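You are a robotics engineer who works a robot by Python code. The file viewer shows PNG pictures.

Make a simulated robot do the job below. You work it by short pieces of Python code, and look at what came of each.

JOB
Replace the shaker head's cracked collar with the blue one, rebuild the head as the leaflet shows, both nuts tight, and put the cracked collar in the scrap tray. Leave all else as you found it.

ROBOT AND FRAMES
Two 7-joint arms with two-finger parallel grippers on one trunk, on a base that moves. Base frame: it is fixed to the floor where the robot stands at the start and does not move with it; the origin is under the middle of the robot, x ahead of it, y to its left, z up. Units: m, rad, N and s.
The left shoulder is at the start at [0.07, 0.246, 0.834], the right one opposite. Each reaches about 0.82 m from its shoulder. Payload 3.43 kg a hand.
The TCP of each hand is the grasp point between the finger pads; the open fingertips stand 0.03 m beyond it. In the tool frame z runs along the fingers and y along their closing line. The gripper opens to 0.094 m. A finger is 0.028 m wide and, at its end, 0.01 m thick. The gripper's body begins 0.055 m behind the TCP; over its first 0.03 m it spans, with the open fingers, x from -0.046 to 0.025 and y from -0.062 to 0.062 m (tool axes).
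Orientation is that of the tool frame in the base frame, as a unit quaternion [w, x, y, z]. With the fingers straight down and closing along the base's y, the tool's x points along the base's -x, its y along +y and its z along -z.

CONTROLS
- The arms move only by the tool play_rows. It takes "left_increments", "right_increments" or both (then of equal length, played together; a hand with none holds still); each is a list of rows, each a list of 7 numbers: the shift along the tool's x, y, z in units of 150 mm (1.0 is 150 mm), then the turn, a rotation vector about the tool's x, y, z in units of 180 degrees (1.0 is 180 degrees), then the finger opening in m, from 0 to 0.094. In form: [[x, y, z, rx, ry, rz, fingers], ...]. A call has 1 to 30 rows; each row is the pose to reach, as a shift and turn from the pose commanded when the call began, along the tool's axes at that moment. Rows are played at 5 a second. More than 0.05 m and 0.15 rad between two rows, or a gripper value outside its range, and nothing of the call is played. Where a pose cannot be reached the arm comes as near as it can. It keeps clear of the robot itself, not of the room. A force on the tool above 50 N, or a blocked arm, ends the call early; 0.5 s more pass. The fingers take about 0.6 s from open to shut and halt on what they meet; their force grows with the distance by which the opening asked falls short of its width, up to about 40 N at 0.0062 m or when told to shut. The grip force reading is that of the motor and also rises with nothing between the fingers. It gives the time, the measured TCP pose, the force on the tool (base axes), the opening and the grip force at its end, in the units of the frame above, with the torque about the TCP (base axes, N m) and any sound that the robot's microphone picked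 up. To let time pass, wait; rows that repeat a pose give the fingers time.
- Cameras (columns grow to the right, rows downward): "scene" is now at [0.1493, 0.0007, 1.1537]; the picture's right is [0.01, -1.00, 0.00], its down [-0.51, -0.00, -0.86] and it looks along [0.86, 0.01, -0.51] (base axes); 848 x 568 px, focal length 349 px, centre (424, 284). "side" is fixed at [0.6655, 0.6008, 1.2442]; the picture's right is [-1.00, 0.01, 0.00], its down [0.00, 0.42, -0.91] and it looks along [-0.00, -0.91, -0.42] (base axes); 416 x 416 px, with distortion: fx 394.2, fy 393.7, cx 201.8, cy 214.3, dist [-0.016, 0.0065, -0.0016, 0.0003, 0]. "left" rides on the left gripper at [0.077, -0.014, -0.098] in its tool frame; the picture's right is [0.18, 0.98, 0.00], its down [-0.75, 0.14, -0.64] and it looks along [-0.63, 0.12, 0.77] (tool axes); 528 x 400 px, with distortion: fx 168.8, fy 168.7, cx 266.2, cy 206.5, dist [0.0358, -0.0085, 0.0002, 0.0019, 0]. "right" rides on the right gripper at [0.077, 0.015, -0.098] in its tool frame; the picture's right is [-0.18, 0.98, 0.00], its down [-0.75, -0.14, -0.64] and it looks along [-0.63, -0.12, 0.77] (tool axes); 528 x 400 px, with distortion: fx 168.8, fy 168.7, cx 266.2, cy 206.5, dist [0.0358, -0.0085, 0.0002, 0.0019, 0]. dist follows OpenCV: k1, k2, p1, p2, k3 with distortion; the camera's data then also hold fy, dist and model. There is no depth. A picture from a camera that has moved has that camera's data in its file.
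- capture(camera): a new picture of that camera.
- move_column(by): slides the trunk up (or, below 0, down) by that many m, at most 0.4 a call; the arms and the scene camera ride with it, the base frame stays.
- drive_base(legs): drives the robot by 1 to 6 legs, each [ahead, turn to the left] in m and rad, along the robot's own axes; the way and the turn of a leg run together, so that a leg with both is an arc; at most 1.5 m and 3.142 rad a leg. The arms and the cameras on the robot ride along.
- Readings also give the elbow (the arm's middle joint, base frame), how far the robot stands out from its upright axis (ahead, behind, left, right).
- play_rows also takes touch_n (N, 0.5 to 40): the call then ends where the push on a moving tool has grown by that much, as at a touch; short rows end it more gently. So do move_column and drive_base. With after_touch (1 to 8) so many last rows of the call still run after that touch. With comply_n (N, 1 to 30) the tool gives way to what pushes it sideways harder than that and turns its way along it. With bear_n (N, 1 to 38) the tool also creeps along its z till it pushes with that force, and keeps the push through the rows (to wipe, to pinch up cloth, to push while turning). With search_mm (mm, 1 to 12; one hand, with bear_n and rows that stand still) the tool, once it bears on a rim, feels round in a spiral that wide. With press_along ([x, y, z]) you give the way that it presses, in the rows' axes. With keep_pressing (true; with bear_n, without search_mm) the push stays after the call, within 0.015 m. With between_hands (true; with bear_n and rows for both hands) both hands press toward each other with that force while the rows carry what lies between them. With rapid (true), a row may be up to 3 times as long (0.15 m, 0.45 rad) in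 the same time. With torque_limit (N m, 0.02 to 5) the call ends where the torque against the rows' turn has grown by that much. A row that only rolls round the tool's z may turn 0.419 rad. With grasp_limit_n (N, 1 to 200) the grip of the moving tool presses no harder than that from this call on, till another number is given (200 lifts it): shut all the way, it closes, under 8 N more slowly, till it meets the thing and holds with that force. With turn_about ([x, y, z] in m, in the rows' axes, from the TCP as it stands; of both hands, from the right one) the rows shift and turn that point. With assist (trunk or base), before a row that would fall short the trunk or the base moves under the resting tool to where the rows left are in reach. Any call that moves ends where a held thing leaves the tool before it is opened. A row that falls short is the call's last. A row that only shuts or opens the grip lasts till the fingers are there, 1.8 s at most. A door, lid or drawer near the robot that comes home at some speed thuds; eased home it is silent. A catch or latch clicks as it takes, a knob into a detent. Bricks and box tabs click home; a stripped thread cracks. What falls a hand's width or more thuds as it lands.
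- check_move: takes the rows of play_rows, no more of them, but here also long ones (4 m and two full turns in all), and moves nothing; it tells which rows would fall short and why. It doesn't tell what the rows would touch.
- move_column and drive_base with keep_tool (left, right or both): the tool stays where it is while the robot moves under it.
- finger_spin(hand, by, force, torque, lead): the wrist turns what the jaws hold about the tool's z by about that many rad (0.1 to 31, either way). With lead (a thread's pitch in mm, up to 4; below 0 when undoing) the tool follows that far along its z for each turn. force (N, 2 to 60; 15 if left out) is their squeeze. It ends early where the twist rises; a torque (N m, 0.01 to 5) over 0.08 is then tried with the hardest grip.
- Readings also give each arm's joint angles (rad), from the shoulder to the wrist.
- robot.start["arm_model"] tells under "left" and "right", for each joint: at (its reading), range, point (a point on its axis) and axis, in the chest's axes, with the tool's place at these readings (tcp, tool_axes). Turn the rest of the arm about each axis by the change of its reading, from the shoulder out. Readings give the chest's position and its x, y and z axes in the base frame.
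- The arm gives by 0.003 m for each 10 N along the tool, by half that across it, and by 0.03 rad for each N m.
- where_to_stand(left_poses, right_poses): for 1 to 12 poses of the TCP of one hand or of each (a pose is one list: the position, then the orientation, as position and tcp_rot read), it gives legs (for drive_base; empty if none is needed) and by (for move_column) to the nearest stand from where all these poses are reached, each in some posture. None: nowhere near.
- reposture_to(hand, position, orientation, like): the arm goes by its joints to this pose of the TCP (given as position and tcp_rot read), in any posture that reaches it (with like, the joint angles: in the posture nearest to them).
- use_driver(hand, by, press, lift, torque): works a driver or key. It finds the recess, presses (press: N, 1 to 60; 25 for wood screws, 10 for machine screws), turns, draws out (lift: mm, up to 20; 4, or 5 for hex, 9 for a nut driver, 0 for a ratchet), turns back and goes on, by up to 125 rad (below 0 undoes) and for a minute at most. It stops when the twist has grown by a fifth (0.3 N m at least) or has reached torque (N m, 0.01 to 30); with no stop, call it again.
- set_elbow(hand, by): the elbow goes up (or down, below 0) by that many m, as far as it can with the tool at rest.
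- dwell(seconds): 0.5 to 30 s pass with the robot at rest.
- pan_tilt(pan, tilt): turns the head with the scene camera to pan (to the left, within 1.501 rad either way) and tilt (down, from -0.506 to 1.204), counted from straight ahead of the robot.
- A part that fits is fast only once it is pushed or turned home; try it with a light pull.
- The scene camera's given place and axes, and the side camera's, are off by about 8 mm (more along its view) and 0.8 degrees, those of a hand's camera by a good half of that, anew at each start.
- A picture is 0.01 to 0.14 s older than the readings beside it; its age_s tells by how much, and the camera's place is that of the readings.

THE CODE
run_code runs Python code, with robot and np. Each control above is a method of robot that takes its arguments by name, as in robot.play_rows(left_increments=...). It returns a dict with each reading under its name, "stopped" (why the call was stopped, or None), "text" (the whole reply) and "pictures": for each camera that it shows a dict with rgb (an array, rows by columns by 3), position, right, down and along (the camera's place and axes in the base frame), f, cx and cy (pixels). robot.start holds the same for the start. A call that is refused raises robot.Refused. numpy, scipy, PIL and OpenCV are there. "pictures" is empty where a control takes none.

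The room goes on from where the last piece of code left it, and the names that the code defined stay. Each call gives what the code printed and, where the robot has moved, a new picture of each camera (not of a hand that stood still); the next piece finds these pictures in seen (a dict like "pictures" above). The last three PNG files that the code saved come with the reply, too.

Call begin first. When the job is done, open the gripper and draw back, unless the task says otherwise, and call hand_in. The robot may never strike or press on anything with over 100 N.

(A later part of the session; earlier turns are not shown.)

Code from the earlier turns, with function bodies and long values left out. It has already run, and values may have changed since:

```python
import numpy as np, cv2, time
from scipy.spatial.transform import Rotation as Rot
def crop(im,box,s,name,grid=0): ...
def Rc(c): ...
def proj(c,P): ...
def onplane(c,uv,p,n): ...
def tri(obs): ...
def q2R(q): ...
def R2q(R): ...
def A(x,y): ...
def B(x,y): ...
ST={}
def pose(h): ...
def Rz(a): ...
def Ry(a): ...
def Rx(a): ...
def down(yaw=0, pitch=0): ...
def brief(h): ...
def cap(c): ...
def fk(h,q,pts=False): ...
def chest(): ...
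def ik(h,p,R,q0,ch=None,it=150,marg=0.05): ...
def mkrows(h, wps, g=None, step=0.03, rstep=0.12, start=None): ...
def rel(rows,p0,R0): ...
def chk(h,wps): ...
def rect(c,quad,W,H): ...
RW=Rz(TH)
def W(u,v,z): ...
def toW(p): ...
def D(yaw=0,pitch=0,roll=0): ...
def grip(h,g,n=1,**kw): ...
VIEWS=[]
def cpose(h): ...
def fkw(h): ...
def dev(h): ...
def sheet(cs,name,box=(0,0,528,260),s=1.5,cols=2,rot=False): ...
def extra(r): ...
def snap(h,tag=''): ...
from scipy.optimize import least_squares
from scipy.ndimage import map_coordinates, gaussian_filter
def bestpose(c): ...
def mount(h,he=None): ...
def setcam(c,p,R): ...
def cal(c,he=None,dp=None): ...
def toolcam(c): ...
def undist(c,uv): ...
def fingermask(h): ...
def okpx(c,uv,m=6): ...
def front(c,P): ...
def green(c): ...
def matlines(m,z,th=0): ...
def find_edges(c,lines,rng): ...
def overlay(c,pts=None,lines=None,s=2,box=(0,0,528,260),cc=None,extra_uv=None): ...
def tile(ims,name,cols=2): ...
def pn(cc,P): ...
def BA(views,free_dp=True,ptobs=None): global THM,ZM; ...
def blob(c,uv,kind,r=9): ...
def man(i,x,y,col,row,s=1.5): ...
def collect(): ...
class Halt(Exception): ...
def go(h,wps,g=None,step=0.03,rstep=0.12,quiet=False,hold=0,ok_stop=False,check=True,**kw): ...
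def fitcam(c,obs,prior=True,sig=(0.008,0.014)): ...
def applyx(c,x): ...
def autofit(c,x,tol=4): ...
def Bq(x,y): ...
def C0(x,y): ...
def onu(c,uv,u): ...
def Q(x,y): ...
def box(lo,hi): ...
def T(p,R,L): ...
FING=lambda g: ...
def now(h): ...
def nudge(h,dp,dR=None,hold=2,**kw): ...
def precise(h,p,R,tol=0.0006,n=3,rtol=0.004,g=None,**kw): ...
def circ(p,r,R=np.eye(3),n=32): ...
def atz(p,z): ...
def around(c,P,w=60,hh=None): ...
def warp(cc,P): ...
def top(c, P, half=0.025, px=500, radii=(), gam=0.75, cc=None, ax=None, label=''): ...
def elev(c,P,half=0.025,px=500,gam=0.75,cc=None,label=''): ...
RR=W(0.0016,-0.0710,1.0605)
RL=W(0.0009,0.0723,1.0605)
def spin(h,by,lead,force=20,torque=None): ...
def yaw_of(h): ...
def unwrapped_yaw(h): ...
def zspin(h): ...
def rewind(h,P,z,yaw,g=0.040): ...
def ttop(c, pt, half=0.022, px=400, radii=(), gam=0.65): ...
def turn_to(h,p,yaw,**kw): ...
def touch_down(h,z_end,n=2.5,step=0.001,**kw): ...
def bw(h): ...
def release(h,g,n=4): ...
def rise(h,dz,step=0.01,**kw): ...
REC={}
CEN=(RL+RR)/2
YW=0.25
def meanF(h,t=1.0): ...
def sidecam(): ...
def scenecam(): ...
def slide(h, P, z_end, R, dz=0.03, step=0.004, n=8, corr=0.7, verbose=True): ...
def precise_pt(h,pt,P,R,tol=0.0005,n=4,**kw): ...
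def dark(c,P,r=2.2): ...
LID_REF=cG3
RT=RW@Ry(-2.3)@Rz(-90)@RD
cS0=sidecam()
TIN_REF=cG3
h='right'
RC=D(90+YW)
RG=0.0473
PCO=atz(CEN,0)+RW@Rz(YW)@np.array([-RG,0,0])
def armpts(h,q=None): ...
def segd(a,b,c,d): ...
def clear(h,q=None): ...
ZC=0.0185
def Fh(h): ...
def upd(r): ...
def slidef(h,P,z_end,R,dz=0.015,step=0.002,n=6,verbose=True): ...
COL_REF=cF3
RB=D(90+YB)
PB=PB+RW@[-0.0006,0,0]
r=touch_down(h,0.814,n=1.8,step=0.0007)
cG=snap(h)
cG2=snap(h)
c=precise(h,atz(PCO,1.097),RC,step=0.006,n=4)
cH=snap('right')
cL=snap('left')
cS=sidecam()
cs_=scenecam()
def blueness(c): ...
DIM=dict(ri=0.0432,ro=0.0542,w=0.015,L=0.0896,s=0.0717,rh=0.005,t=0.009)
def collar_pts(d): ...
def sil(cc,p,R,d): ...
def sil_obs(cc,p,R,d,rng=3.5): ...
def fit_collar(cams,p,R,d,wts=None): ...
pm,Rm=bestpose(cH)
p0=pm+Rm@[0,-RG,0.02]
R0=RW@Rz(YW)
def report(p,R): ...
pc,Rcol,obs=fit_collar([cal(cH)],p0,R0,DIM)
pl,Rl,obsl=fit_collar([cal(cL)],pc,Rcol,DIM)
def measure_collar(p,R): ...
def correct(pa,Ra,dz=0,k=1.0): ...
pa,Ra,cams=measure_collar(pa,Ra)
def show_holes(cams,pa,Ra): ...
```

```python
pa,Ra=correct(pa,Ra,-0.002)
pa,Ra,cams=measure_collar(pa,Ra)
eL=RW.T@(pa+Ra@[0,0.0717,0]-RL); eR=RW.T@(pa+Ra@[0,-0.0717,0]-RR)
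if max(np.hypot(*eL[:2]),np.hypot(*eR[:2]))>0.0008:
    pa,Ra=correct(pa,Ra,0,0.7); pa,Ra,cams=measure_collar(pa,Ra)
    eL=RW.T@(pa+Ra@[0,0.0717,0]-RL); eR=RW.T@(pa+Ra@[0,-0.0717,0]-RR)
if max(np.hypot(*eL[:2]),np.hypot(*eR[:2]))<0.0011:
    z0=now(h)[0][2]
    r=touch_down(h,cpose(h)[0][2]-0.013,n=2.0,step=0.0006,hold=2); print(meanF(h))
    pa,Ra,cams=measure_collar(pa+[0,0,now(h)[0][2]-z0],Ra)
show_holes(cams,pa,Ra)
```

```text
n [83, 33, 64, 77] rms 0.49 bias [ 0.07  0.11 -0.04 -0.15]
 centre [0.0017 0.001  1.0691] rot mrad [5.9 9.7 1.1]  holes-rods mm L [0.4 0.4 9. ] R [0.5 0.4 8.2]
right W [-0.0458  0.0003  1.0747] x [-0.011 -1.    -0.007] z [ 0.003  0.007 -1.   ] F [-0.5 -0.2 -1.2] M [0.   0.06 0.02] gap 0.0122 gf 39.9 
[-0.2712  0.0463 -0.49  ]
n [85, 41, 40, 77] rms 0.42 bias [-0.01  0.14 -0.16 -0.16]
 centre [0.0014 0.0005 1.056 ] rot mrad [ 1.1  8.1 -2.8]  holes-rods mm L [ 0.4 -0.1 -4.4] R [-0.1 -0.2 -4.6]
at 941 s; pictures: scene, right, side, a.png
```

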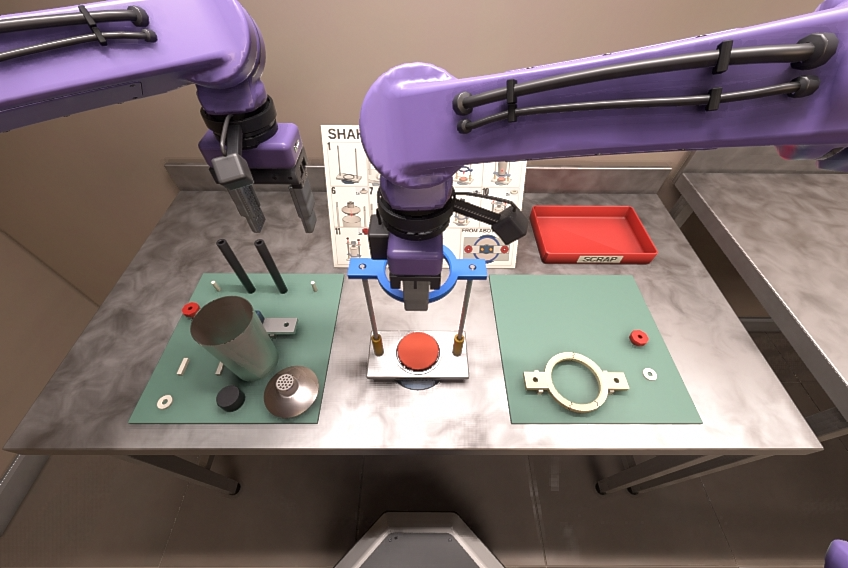

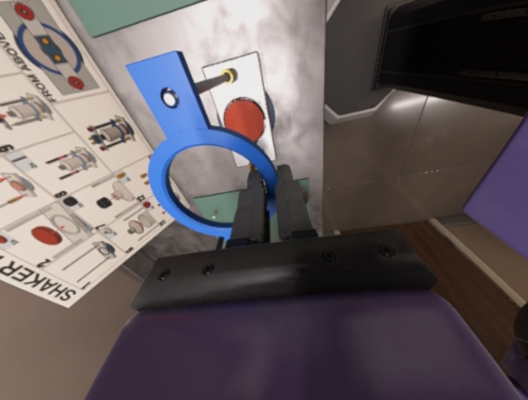

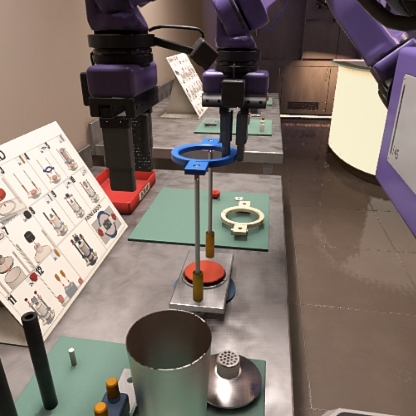

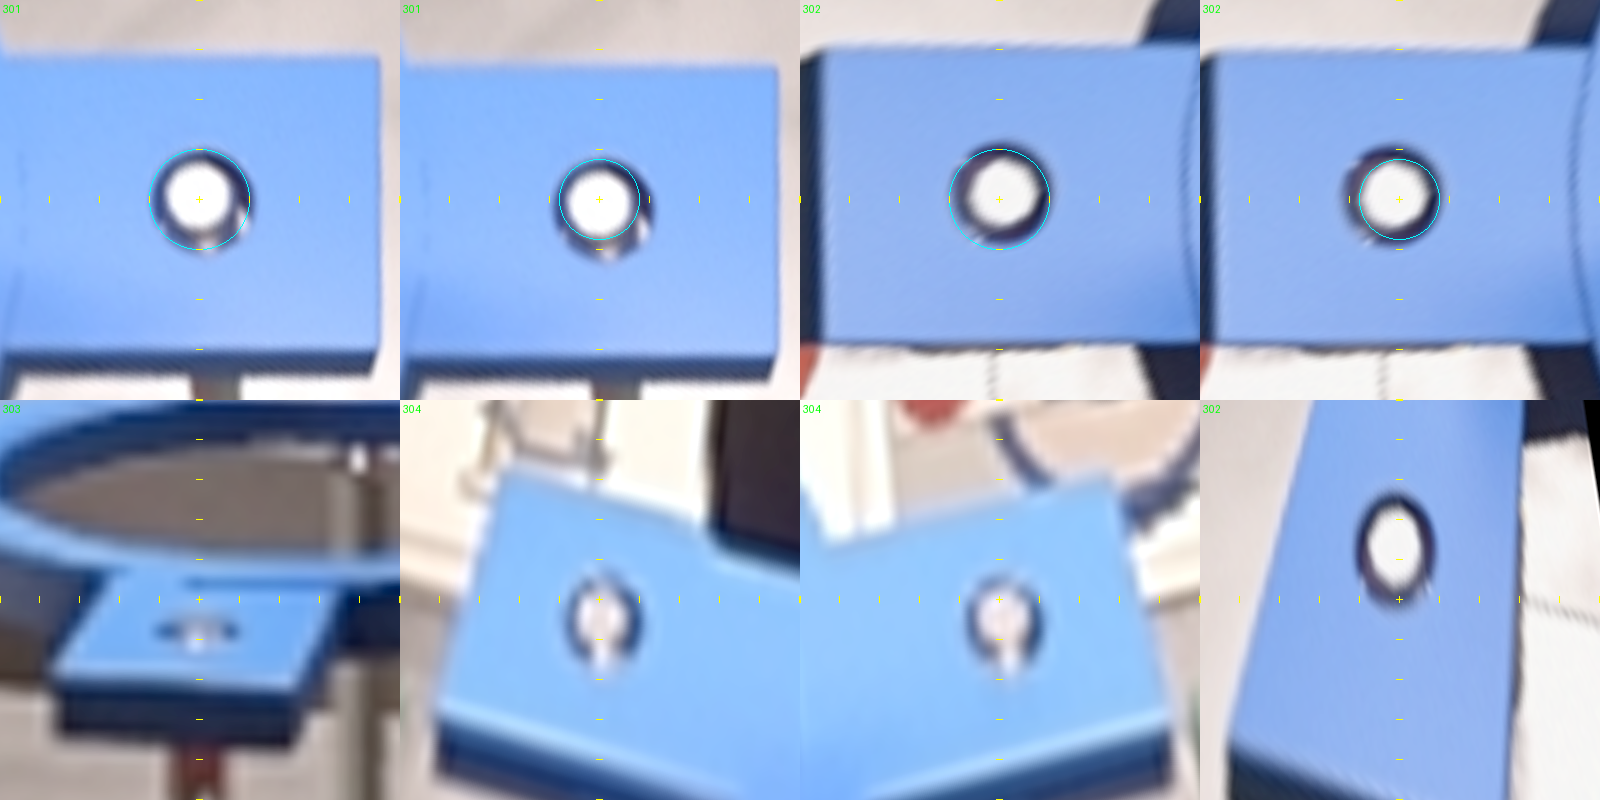

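```python
PC3=now(h)[0]+RW@[-0.0002,0.0002,0]; RC3=cpose(h)[1]
go('left',[(W(0.03,0.30,1.18),D(0))],step=0.015,quiet=True)
q,e,m=ik(h,atz(PCO,0.895),RC,ST[h+'_joint angles'],it=15); print(clear(h),clear(h,q))
upd(robot.dwell(seconds=0.5))
ok=slidef(h,PC3,0.96,RC3); print(ok, clear(h))
q,e,m=ik(h,atz(PCO,0.895),RC,ST[h+'_joint angles'],it=15); print(clear(h,q))
```

```text
([np.float64(0.225), np.float64(0.224)], array([-0.18, -0.3 ,  1.34]), array([-0.046, -0.001,  1.265])) ([np.float64(0.09), np.float64(0.086)], array([-0.12, -0.26,  1.28]), array([-0.046,  0.   ,  1.085]))
right W [-0.047   0.0001  1.0595] x [-0.012 -1.    -0.007] z [ 0.003  0.007 -1.   ] F [-0.9 -0.3 -0.7] M [0.05 0.01 0.  ] gap 0.0122 gf 40.3 
right W [-0.0452  0.0003  1.045 ] x [-0.012 -1.    -0.008] z [ 0.004  0.008 -1.   ] F [ 0.6  0.2 -0.9] M [ 0.02  0.04 -0.01] gap 0.0122 gf 39.5 
right W [-0.0446  0.0017  1.0307] x [-0.011 -1.    -0.007] z [ 0.004  0.007 -1.   ] F [-0.   0.2 -0.9] M [ 0.03  0.01 -0.02] gap 0.0122 gf 40.1 
right W [-0.0453  0.0005  1.0159] x [-0.011 -1.    -0.007] z [ 0.004  0.007 -1.   ] F [ 0.5  0.3 -0.5] M [ 0.02  0.01 -0.01] gap 0.0122 gf 40.2 
right W [-0.0463  0.0003  0.9994] x [-0.013 -1.    -0.007] z [ 0.005  0.007 -1.   ] F [ 0.7 -0.6 -1. ] M [ 0.02  0.02 -0.07] gap 0.0122 gf 40.0 
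right W [-0.0463  0.0012  0.9848] x [-0.01  -1.    -0.006] z [ 0.004  0.006 -1.   ] F [ 0.4 -0.3 -0.6] M [0.01 0.02 0.03] gap 0.0122 gf 40.1 
right W [-0.0466 -0.0001  0.9689] x [-0.011 -1.    -0.007] z [ 0.003  0.007 -1.   ] F [-0.1  1.1 -1. ] M [ 0.02 -0.01  0.02] gap 0.0122 gf 39.8 
right W [-0.0462  0.001   0.96  ] x [-0.012 -1.    -0.007] z [ 0.004  0.007 -1.   ] F [ 0.4  0.2 -1.2] M [0.02 0.03 0.01] gap 0.0122 gf 40.2 
True ([np.float64(0.127), np.float64(0.126)], array([-0.15, -0.28,  1.31]), array([-0.046, -0.   ,  1.15 ]))
([np.float64(0.09), np.float64(0.086)], array([-0.13, -0.26,  1.28]), array([-0.046,  0.   ,  1.085]))
at 963 s; pictures: scene, right, left, side
```

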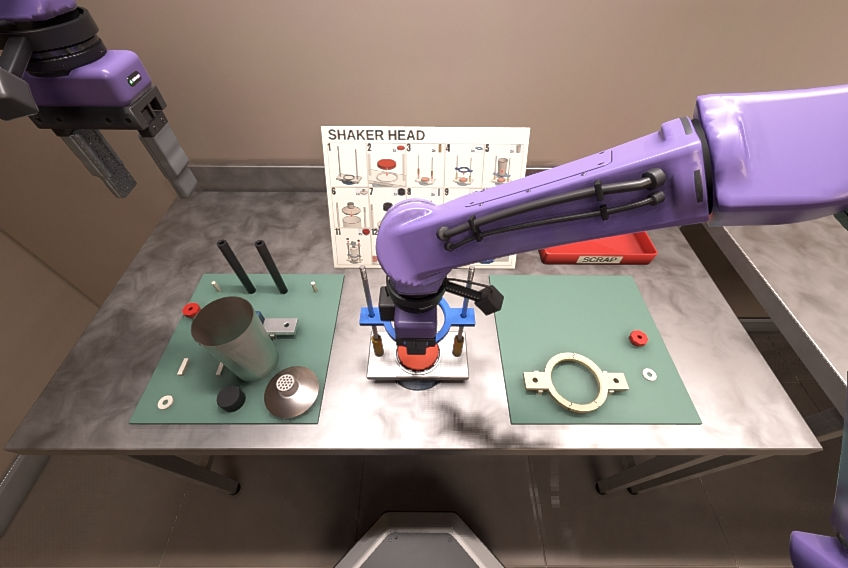

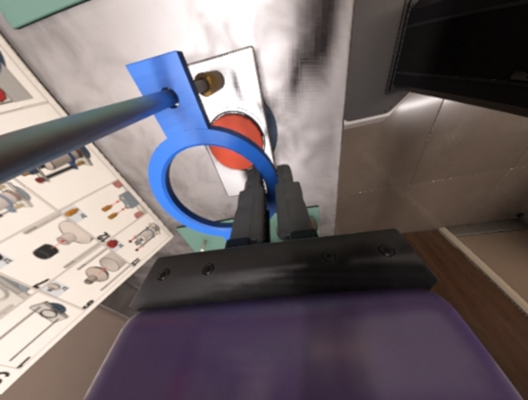

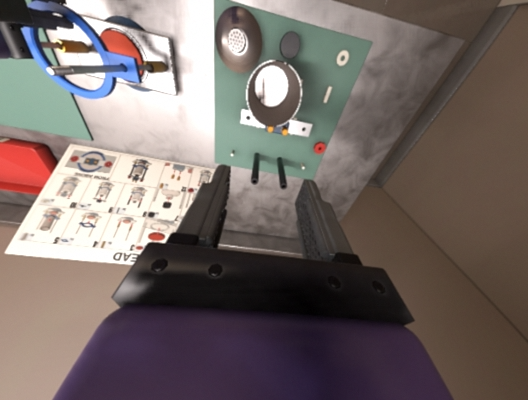

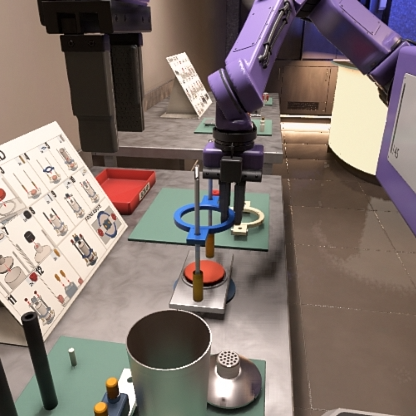

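```python
ok=slidef(h,PC3,0.903,RC3); assert ok
r=touch_down(h,cpose(h)[0][2]-0.012,n=2.5,step=0.0006); print(meanF(h))
c=snap(h); print(toW(bestpose(c)[0]))
assert r['stopped'] and now(h)[0][2]<0.8975
release(h,0.028)
ok=slide(h,PCO,1.02,RC,dz=0.04,step=0.006,n=3,verbose=False); assert ok
cA=snap(h)
go(h,[(atz(PCO,1.13),RC)],step=0.012,touch_n=4,quiet=True); cB=snap(h)
go(h,[(W(-0.03,-0.2,1.16),D(60)),(W(-0.03,-0.32,1.18),D(0))],quiet=True)
cS=sidecam(); cs_=scenecam()
pa,Ra,_=fit_collar([cal(cA),cal(cB),cS,cs_],atz(CEN,0.8765),R0,DIM,[1,1,0.5,0.5]); report(pa,Ra)
tile([top(cB,atz(CEN,0.8765),0.1,600,(0.043,0.054)),crop(cS,(150,210,260,320),5.4,None),crop(cs_,(355,290,480,400),4.8,None)],'a.png',3)
```

```text
right W [-0.0458  0.0012  0.9449] x [-0.011 -1.    -0.007] z [ 0.003  0.007 -1.   ] F [ 0.3  0.5 -0.6] M [0.01 0.04 0.01] gap 0.0122 gf 39.7 
right W [-0.0465  0.0005  0.9307] x [-0.012 -1.    -0.007] z [ 0.007  0.007 -1.   ] F [2.2 0.5 0.2] M [ 0.02 -0.03 -0.02] gap 0.0122 gf 40.0 
right W [-0.0464  0.0007  0.9159] x [-0.009 -1.    -0.008] z [ 0.003  0.008 -1.   ] F [ 0.   0.3 -0.8] M [ 0.04  0.03 -0.01] gap 0.0122 gf 40.1 
right W [-0.0446  0.0012  0.9022] x [-0.01  -1.    -0.008] z [ 0.003  0.008 -1.   ] F [ 0.1  0.6 -1. ] M [-0.01  0.01 -0.03] gap 0.0122 gf 40.3 
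   >> stopped in row 12 (right hand): the force on the tool changed by as much as was asked; the commanded pose now lies on the row's line, as far along as the tool got
right W [-0.0451 -0.0002  0.8965] x [-0.011 -1.    -0.004] z [ 0.007  0.004 -1.   ] F [0.3 0.1 0.6] M [-0.09 -0.03  0.02] gap 0.0122 gf 40.5 | STOP
[-0.192   0.3027  0.45  ]
[-0.0448  0.0002  0.8963]
right W [-0.0462 -0.0009  0.8962] x [-0.012 -1.    -0.005] z [ 0.005  0.005 -1.   ] F [0.4 0.2 0.9] M [-0.02  0.01  0.02] gap 0.0285 gf 0.2 
n [102, 86, 105, 128] rms 0.47 bias [ 0.07  0.06 -0.05  0.02]
 centre [0.0014 0.0007 0.8779] rot mrad [-7.7  8.5 -4.7]  holes-rods mm L [   0.5    0.1 -183.1] R [  -0.2   -0.  -182. ]
at 993 s; pictures: scene, right, side, a.png
```

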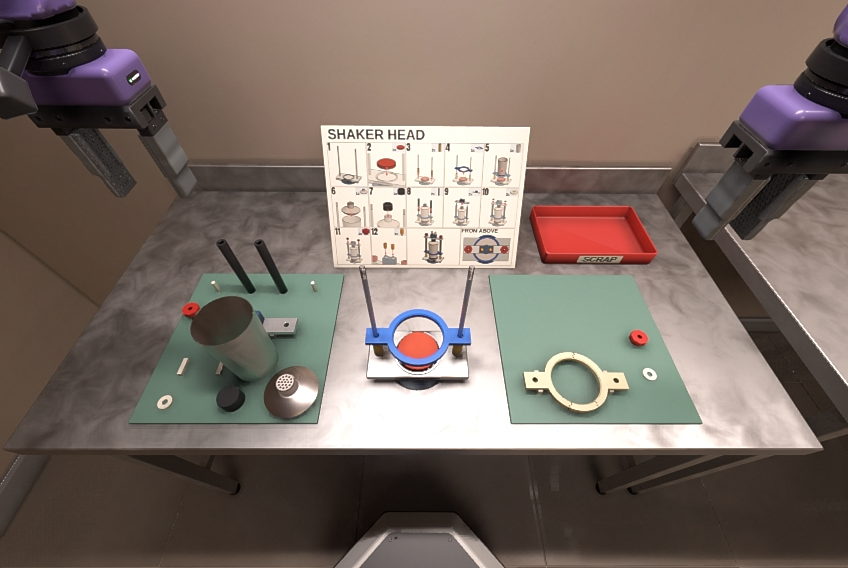

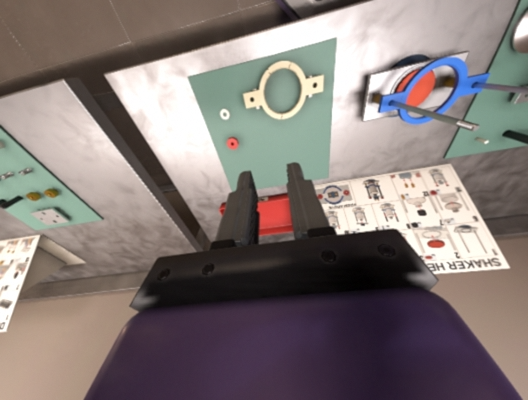

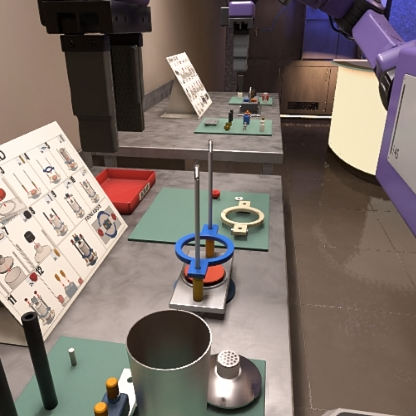

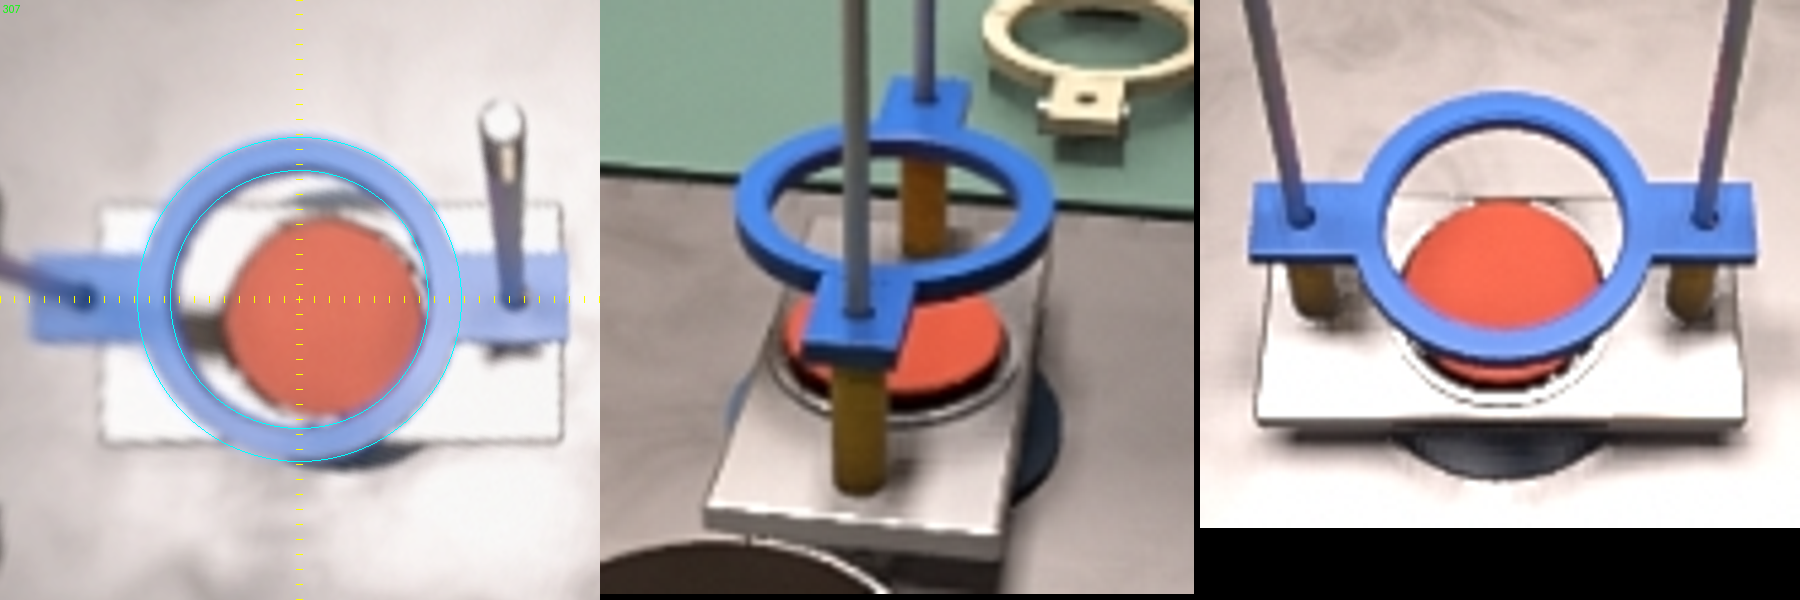

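```python
h='left'
PP=REC['tin'][0]+RW@[0.0003,-0.0004,-0.001]
go(h,[(W(-0.02,0.31,1.14),D(-60)),(atz(PP,1.03),RT)],g=0.022,quiet=True)
c=precise(h,atz(PP,0.985),RT,step=0.008); cA=c
go(h,(atz(PP,0.948),RT),step=0.004,touch_n=2.5,quiet=True)
c=precise(h,PP,RT,step=0.004)
go(h,(cpose(h)[0],None),g=0.010,hold=3,check=False)
grip(h,0.0,n=2,grasp_limit_n=40); print(meanF(h))
cG=snap(h); print(toW(bestpose(cG)[0]))
rise(h,0.012,step=0.0015,touch_n=8,hold=2); bw(h)
rise(h,0.09,step=0.008,touch_n=5,hold=2); bw(h); cG2=snap(h)
tile([ttop(v,(0,0.0436,0.003),0.06,600,(0.0455,)) for v in(TIN_REF,cG,cG2)],'a.png',3)
```

```text
left at [-0.0509  0.3032  0.9841] err mm [ 0.2 -0.  -0.9] mrad [ 2.2 -1.   1.8] F [ 0.1 -0.2  0.1]
left at [-0.0502  0.3035  0.9398] err mm [0.8 0.3 0.1] mrad [2.4 0.7 1.6] F [0.6 0.3 0.6]
left W [-0.0501  0.3038  0.9395] x [-0.002  1.     0.001] z [ 0.04   0.001 -0.999] F [0.4 0.3 0.1] M [-0.02  0.01  0.  ] gap 0.0099 gf 0.1 
    meas-cmd mm [ 2.6 -4.1 -0.4] mrad [ 5.7 -0.7  5.9]  fk-cmd [ 2.5 -4.3 -2. ] q [ 2.08  1.45  1.04  2.27 -1.   -1.8  -0.19] elb [-0.31  0.53  1.15] chest z 1.1292
left W [-0.0499  0.3039  0.94  ] x [-0.002  1.     0.002] z [ 0.041  0.002 -0.999] F [-0.4 -0.2 -0.5] M [ 0.01  0.01 -0.01] gap 0.0062 gf 39.6 
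[-0.5695 -0.6619  0.19  ]
[-0.0502  0.3034  0.9401]
left W [-0.0506  0.304   0.9515] x [-0.001  1.     0.001] z [ 0.037  0.001 -0.999] F [ 0.   0.6 -3. ] M [-0.03  0.08  0.  ] gap 0.0062 gf 39.6 
left W [-0.0513  0.3036  1.0447] x [-0.001  1.     0.001] z [ 0.037  0.002 -0.999] F [ 0.1  0.1 -1.6] M [-0.02  0.14 -0.01] gap 0.0062 gf 39.9
at 1015 s; pictures: scene, left, side, a.png
```

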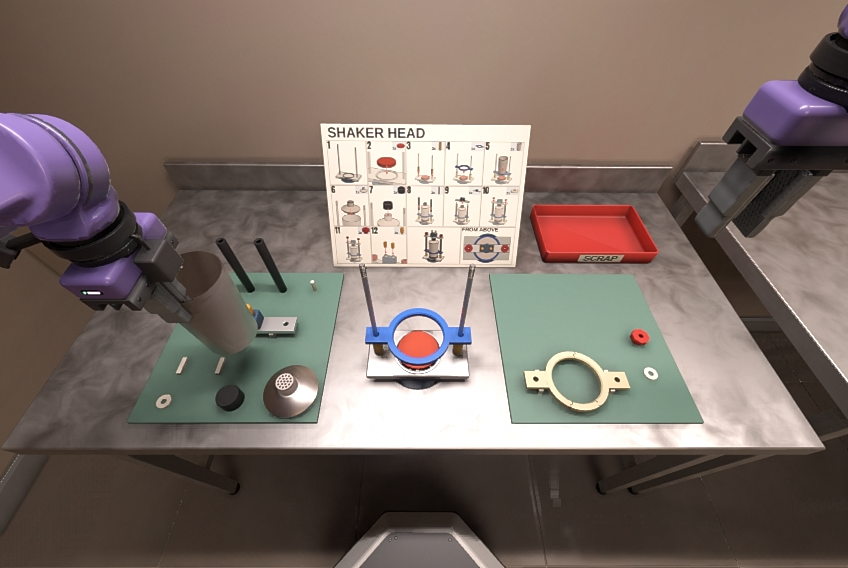

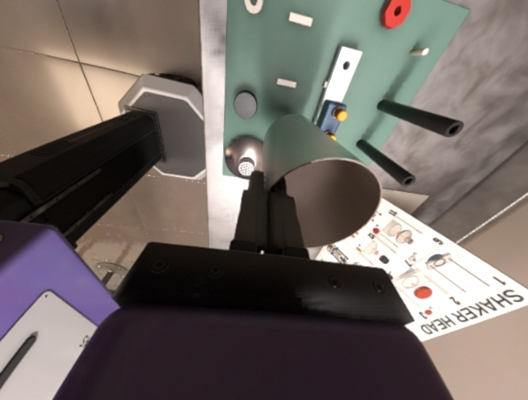

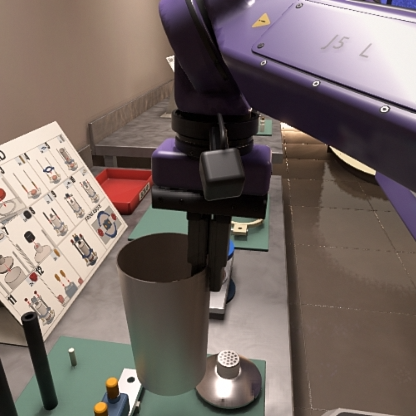

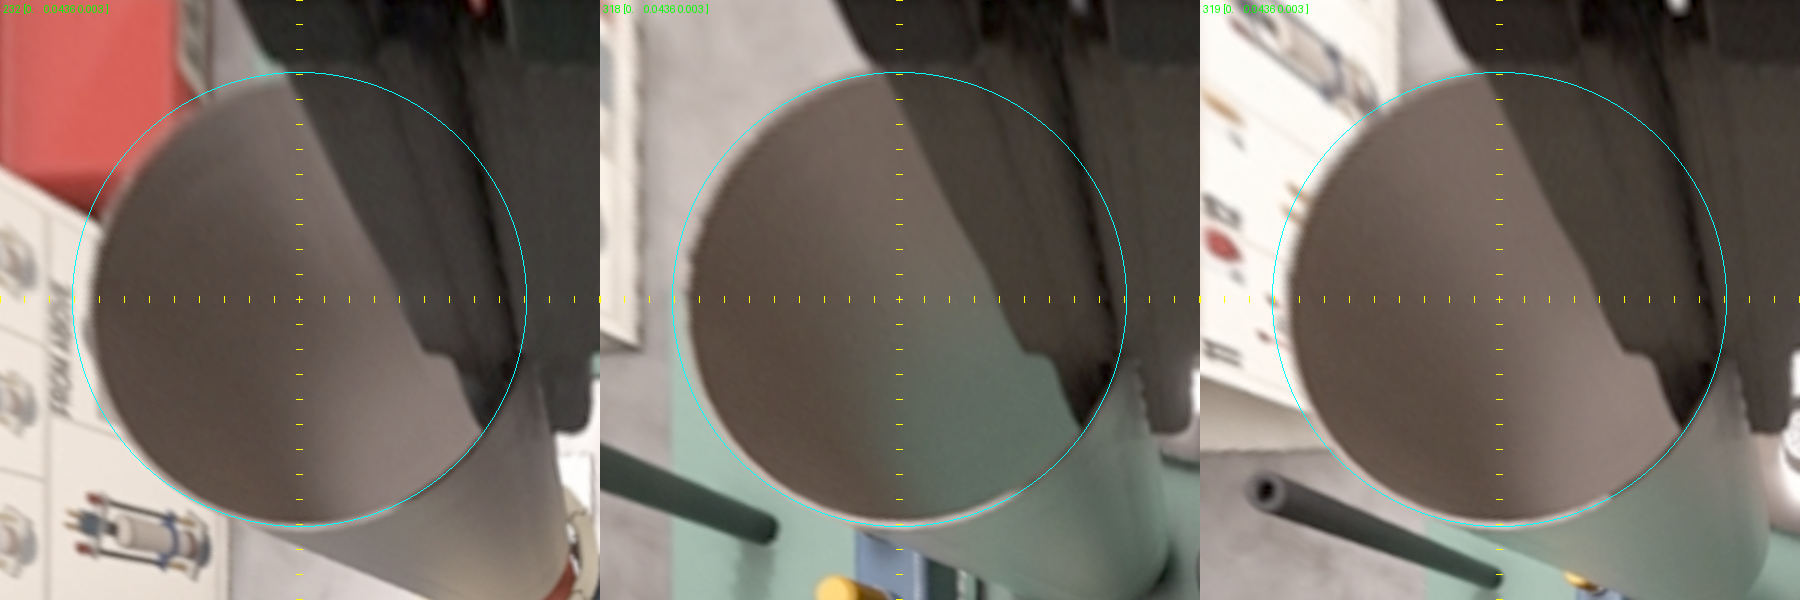

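```python
PTN2=REC['tin_on'][0]+RW@[-0.0002,-0.0002,0]
go(h,[(atz(PP,1.245),RT),(atz(PTN2,1.245),RT)],step=0.015,quiet=True)
c=precise(h,atz(PTN2,1.235),RT,n=2)
go(h,(atz(PTN2,1.07),RT),step=0.008,touch_n=3,quiet=True)
c=precise(h,atz(PTN2,1.045),RT,step=0.005)
cS=sidecam(); cs_=scenecam(); cR=snap('right')
pm,Rm=bestpose(c); Pon,Ron=REC['tin_on']; bot=pm+Rm@Ron.T@(atz(CEN,0.8265)-Pon); print(toW(bot))
tile([elev(cS,atz(CEN,0.89),0.07,600,cc=cS),elev(cR,atz(CEN,0.89),0.07,600),top(c,bot,0.07,600,(0.0385,))],'a.png',3)
```

```text
left at [-0.0424  0.0007  1.2347] err mm [-0.1  0.1 -0.3] mrad [1.3 2.5 0.8] F [-0.   0.9 -2.4]
left at [-0.0422  0.0002  1.0447] err mm [ 0.2 -0.4 -0.3] mrad [ 1.4 -3.   3.1] F [ 0.2 -1.5 -1.3]
[0.0014 0.0006 0.8937]
at 1037 s; pictures: scene, left, side, a.png
```

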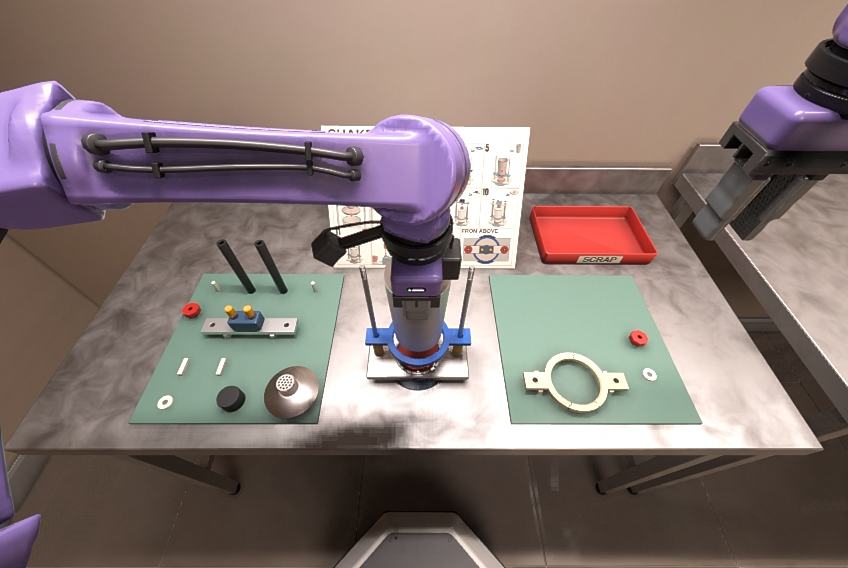

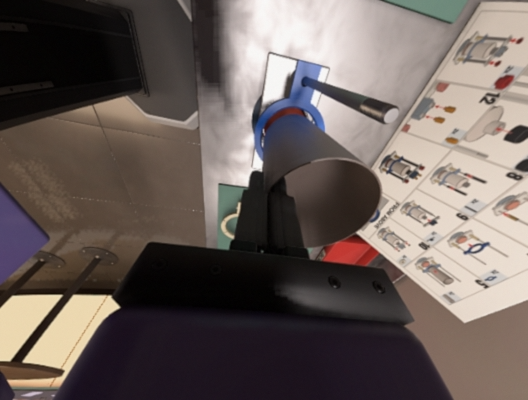

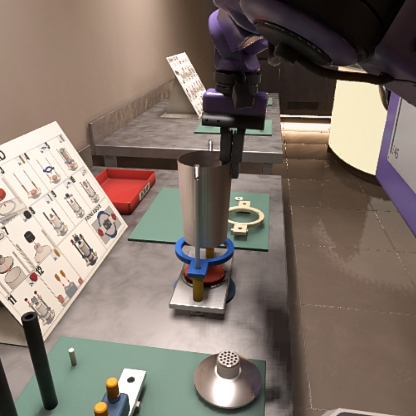

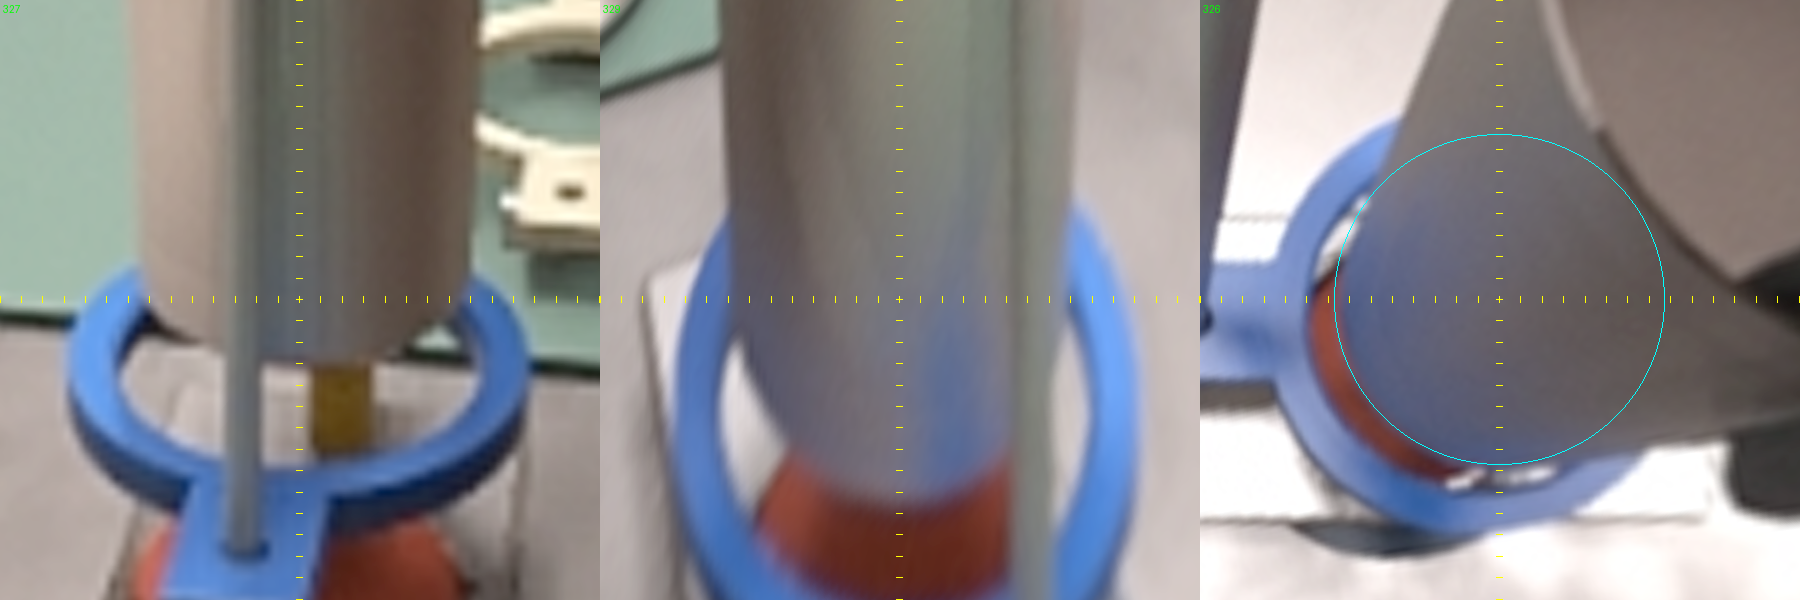

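```python
PTN3=PTN2+RW@[0.0011,0.0005,0]
upd(robot.dwell(seconds=0.5))
ok=slidef(h,PTN3,0.987,RT,dz=0.02,step=0.002,n=3.5); assert ok
c=precise(h,atz(PTN3,0.984),RT,step=0.002,tol=0.0005,rtol=0.01)
cS=sidecam()
r=touch_down(h,cpose(h)[0][2]-0.013,n=3.5,step=0.0006); F=meanF(h); print(F)
assert r['stopped']
if F[2]<-1: nudge(h,[0,0,-0.0006]); print(meanF(h))
c=snap(h); print(toW(bestpose(c)[0])); cS2=sidecam()
tile([elev(v,atz(CEN,0.90),0.1,600,cc=v) for v in (cS,cS2,cS0)],'a.png',3)
```

```text
left W [-0.0419  0.0009  1.0242] x [-0.001  1.     0.003] z [ 0.04   0.003 -0.999] F [-0.1  0.2 -2. ] M [0.01 0.09 0.  ] gap 0.0062 gf 40.0 
left W [-0.041   0.0022  1.0043] x [-0.002  1.     0.003] z [ 0.039  0.003 -0.999] F [-1.  -0.6 -3.2] M [-0.01  0.1   0.  ] gap 0.0062 gf 40.2 
left W [-0.0426  0.0012  0.986 ] x [-0.002  1.     0.003] z [ 0.039  0.003 -0.999] F [ 0.3 -0.8 -1.7] M [-0.01  0.1   0.03] gap 0.0062 gf 40.6 
left at [-0.041   0.0009  0.9835] err mm [ 0.3 -0.2 -0.5] mrad [2.9 0.4 1.9] F [ 0.7 -0.4 -1.7]
   >> stopped in row 18 (left hand): the force on the tool changed by as much as was asked; the commanded pose now lies on the row's line, as far along as the tool got
left W [-0.041   0.0015  0.9767] x [-0.001  1.    -0.005] z [ 0.039 -0.005 -0.999] F [-0.2  0.3 -2.3] M [0.03 0.08 0.04] gap 0.0062 gf 39.7 | STOP
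[-0.3209 -0.3268 -0.79  ]
[-0.0408  0.0016  0.9769]
at 1054 s; pictures: scene, left, side, a.png
```

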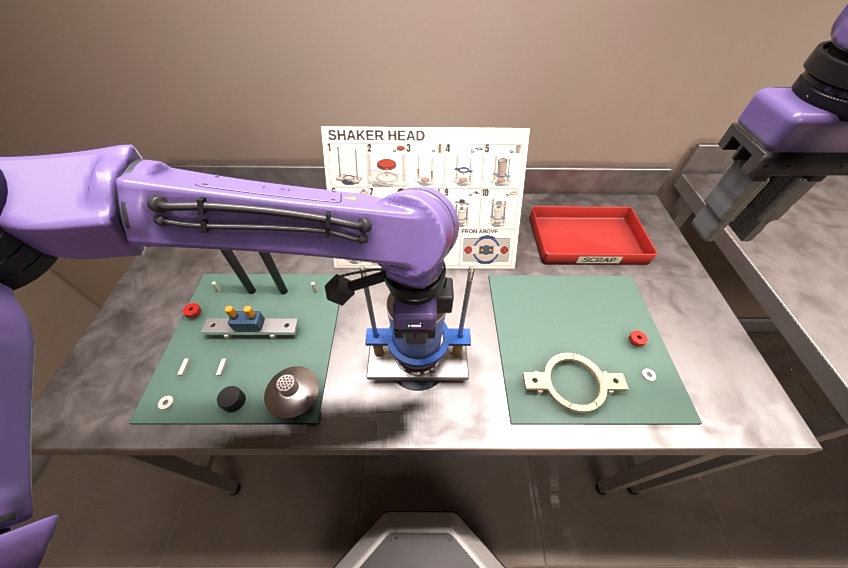

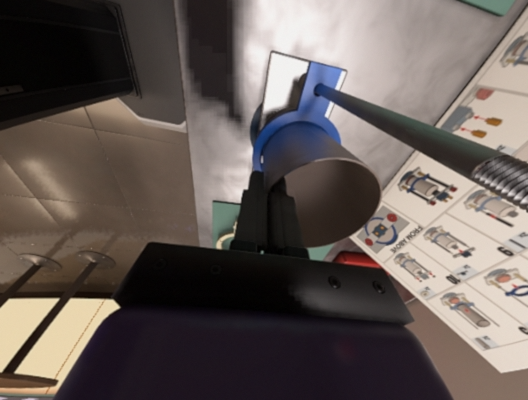

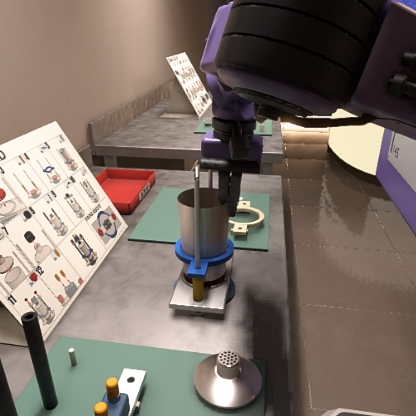

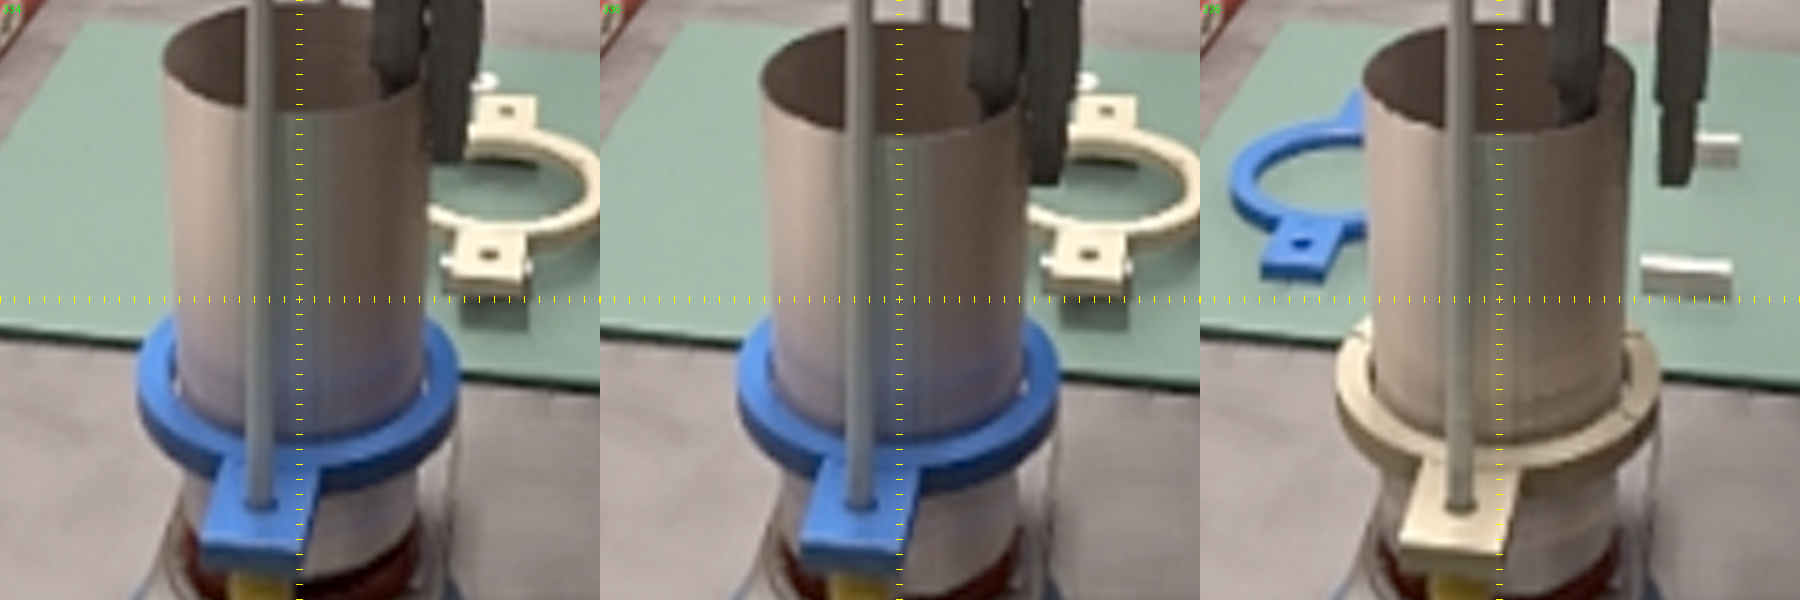

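```python
release(h,0.022)
rise(h,0.045,step=0.004,touch_n=3)
go(h,[(atz(PTN2,1.06),RT)],step=0.01,quiet=True,hold=2); cA=snap(h)
go(h,[(atz(PTN2,1.13),RT),(W(0.0,0.05,1.14),D(-90))],quiet=True,hold=2); cB=snap(h); cS=sidecam(); cs_=scenecam()
ims=[top(v,atz(CEN,0.9742),0.06,520,(0.0455,)) for v in (cA,cB,VIEWS[221],VIEWS[217])]
PL=REC['lid'][0]
go(h,[(W(0.0,0.22,1.13),D(-45)),(W(-0.02,0.23,1.0),D(0)),(atz(PL,0.90),D(0))],g=0.046,quiet=True)
c=precise(h,atz(PL,0.8503),D(0),step=0.006)
grip(h,0.0,n=2,grasp_limit_n=25); cG=snap(h)
rise(h,0.03,step=0.004); cG2=snap(h)
ims+=[ttop(v,(0,0,0.012),0.022,520,(0.015,)) for v in(cG2,LID_REF)]
tile(ims,'a.png',3)
```

```text
left W [-0.0398  0.0014  0.9768] x [-0.002  1.    -0.004] z [ 0.038 -0.004 -0.999] F [ 0.9  0.5 -0.5] M [0.02 0.01 0.01] gap 0.0224 gf 0.1 
left at [-0.0687  0.2228  0.8501] err mm [-0.8 -0.1 -0.2] mrad [3.1 2.4 4.3] F [0.9 0.7 0.2]
left W [-0.0687  0.2231  0.8507] x [-1.    -0.006  0.003] z [-0.003  0.004 -1.   ] F [-0.5 -0.1  0.2] M [0.07 0.   0.01] gap 0.031 gf 22.8
at 1073 s; pictures: scene, left, side, a.png
```

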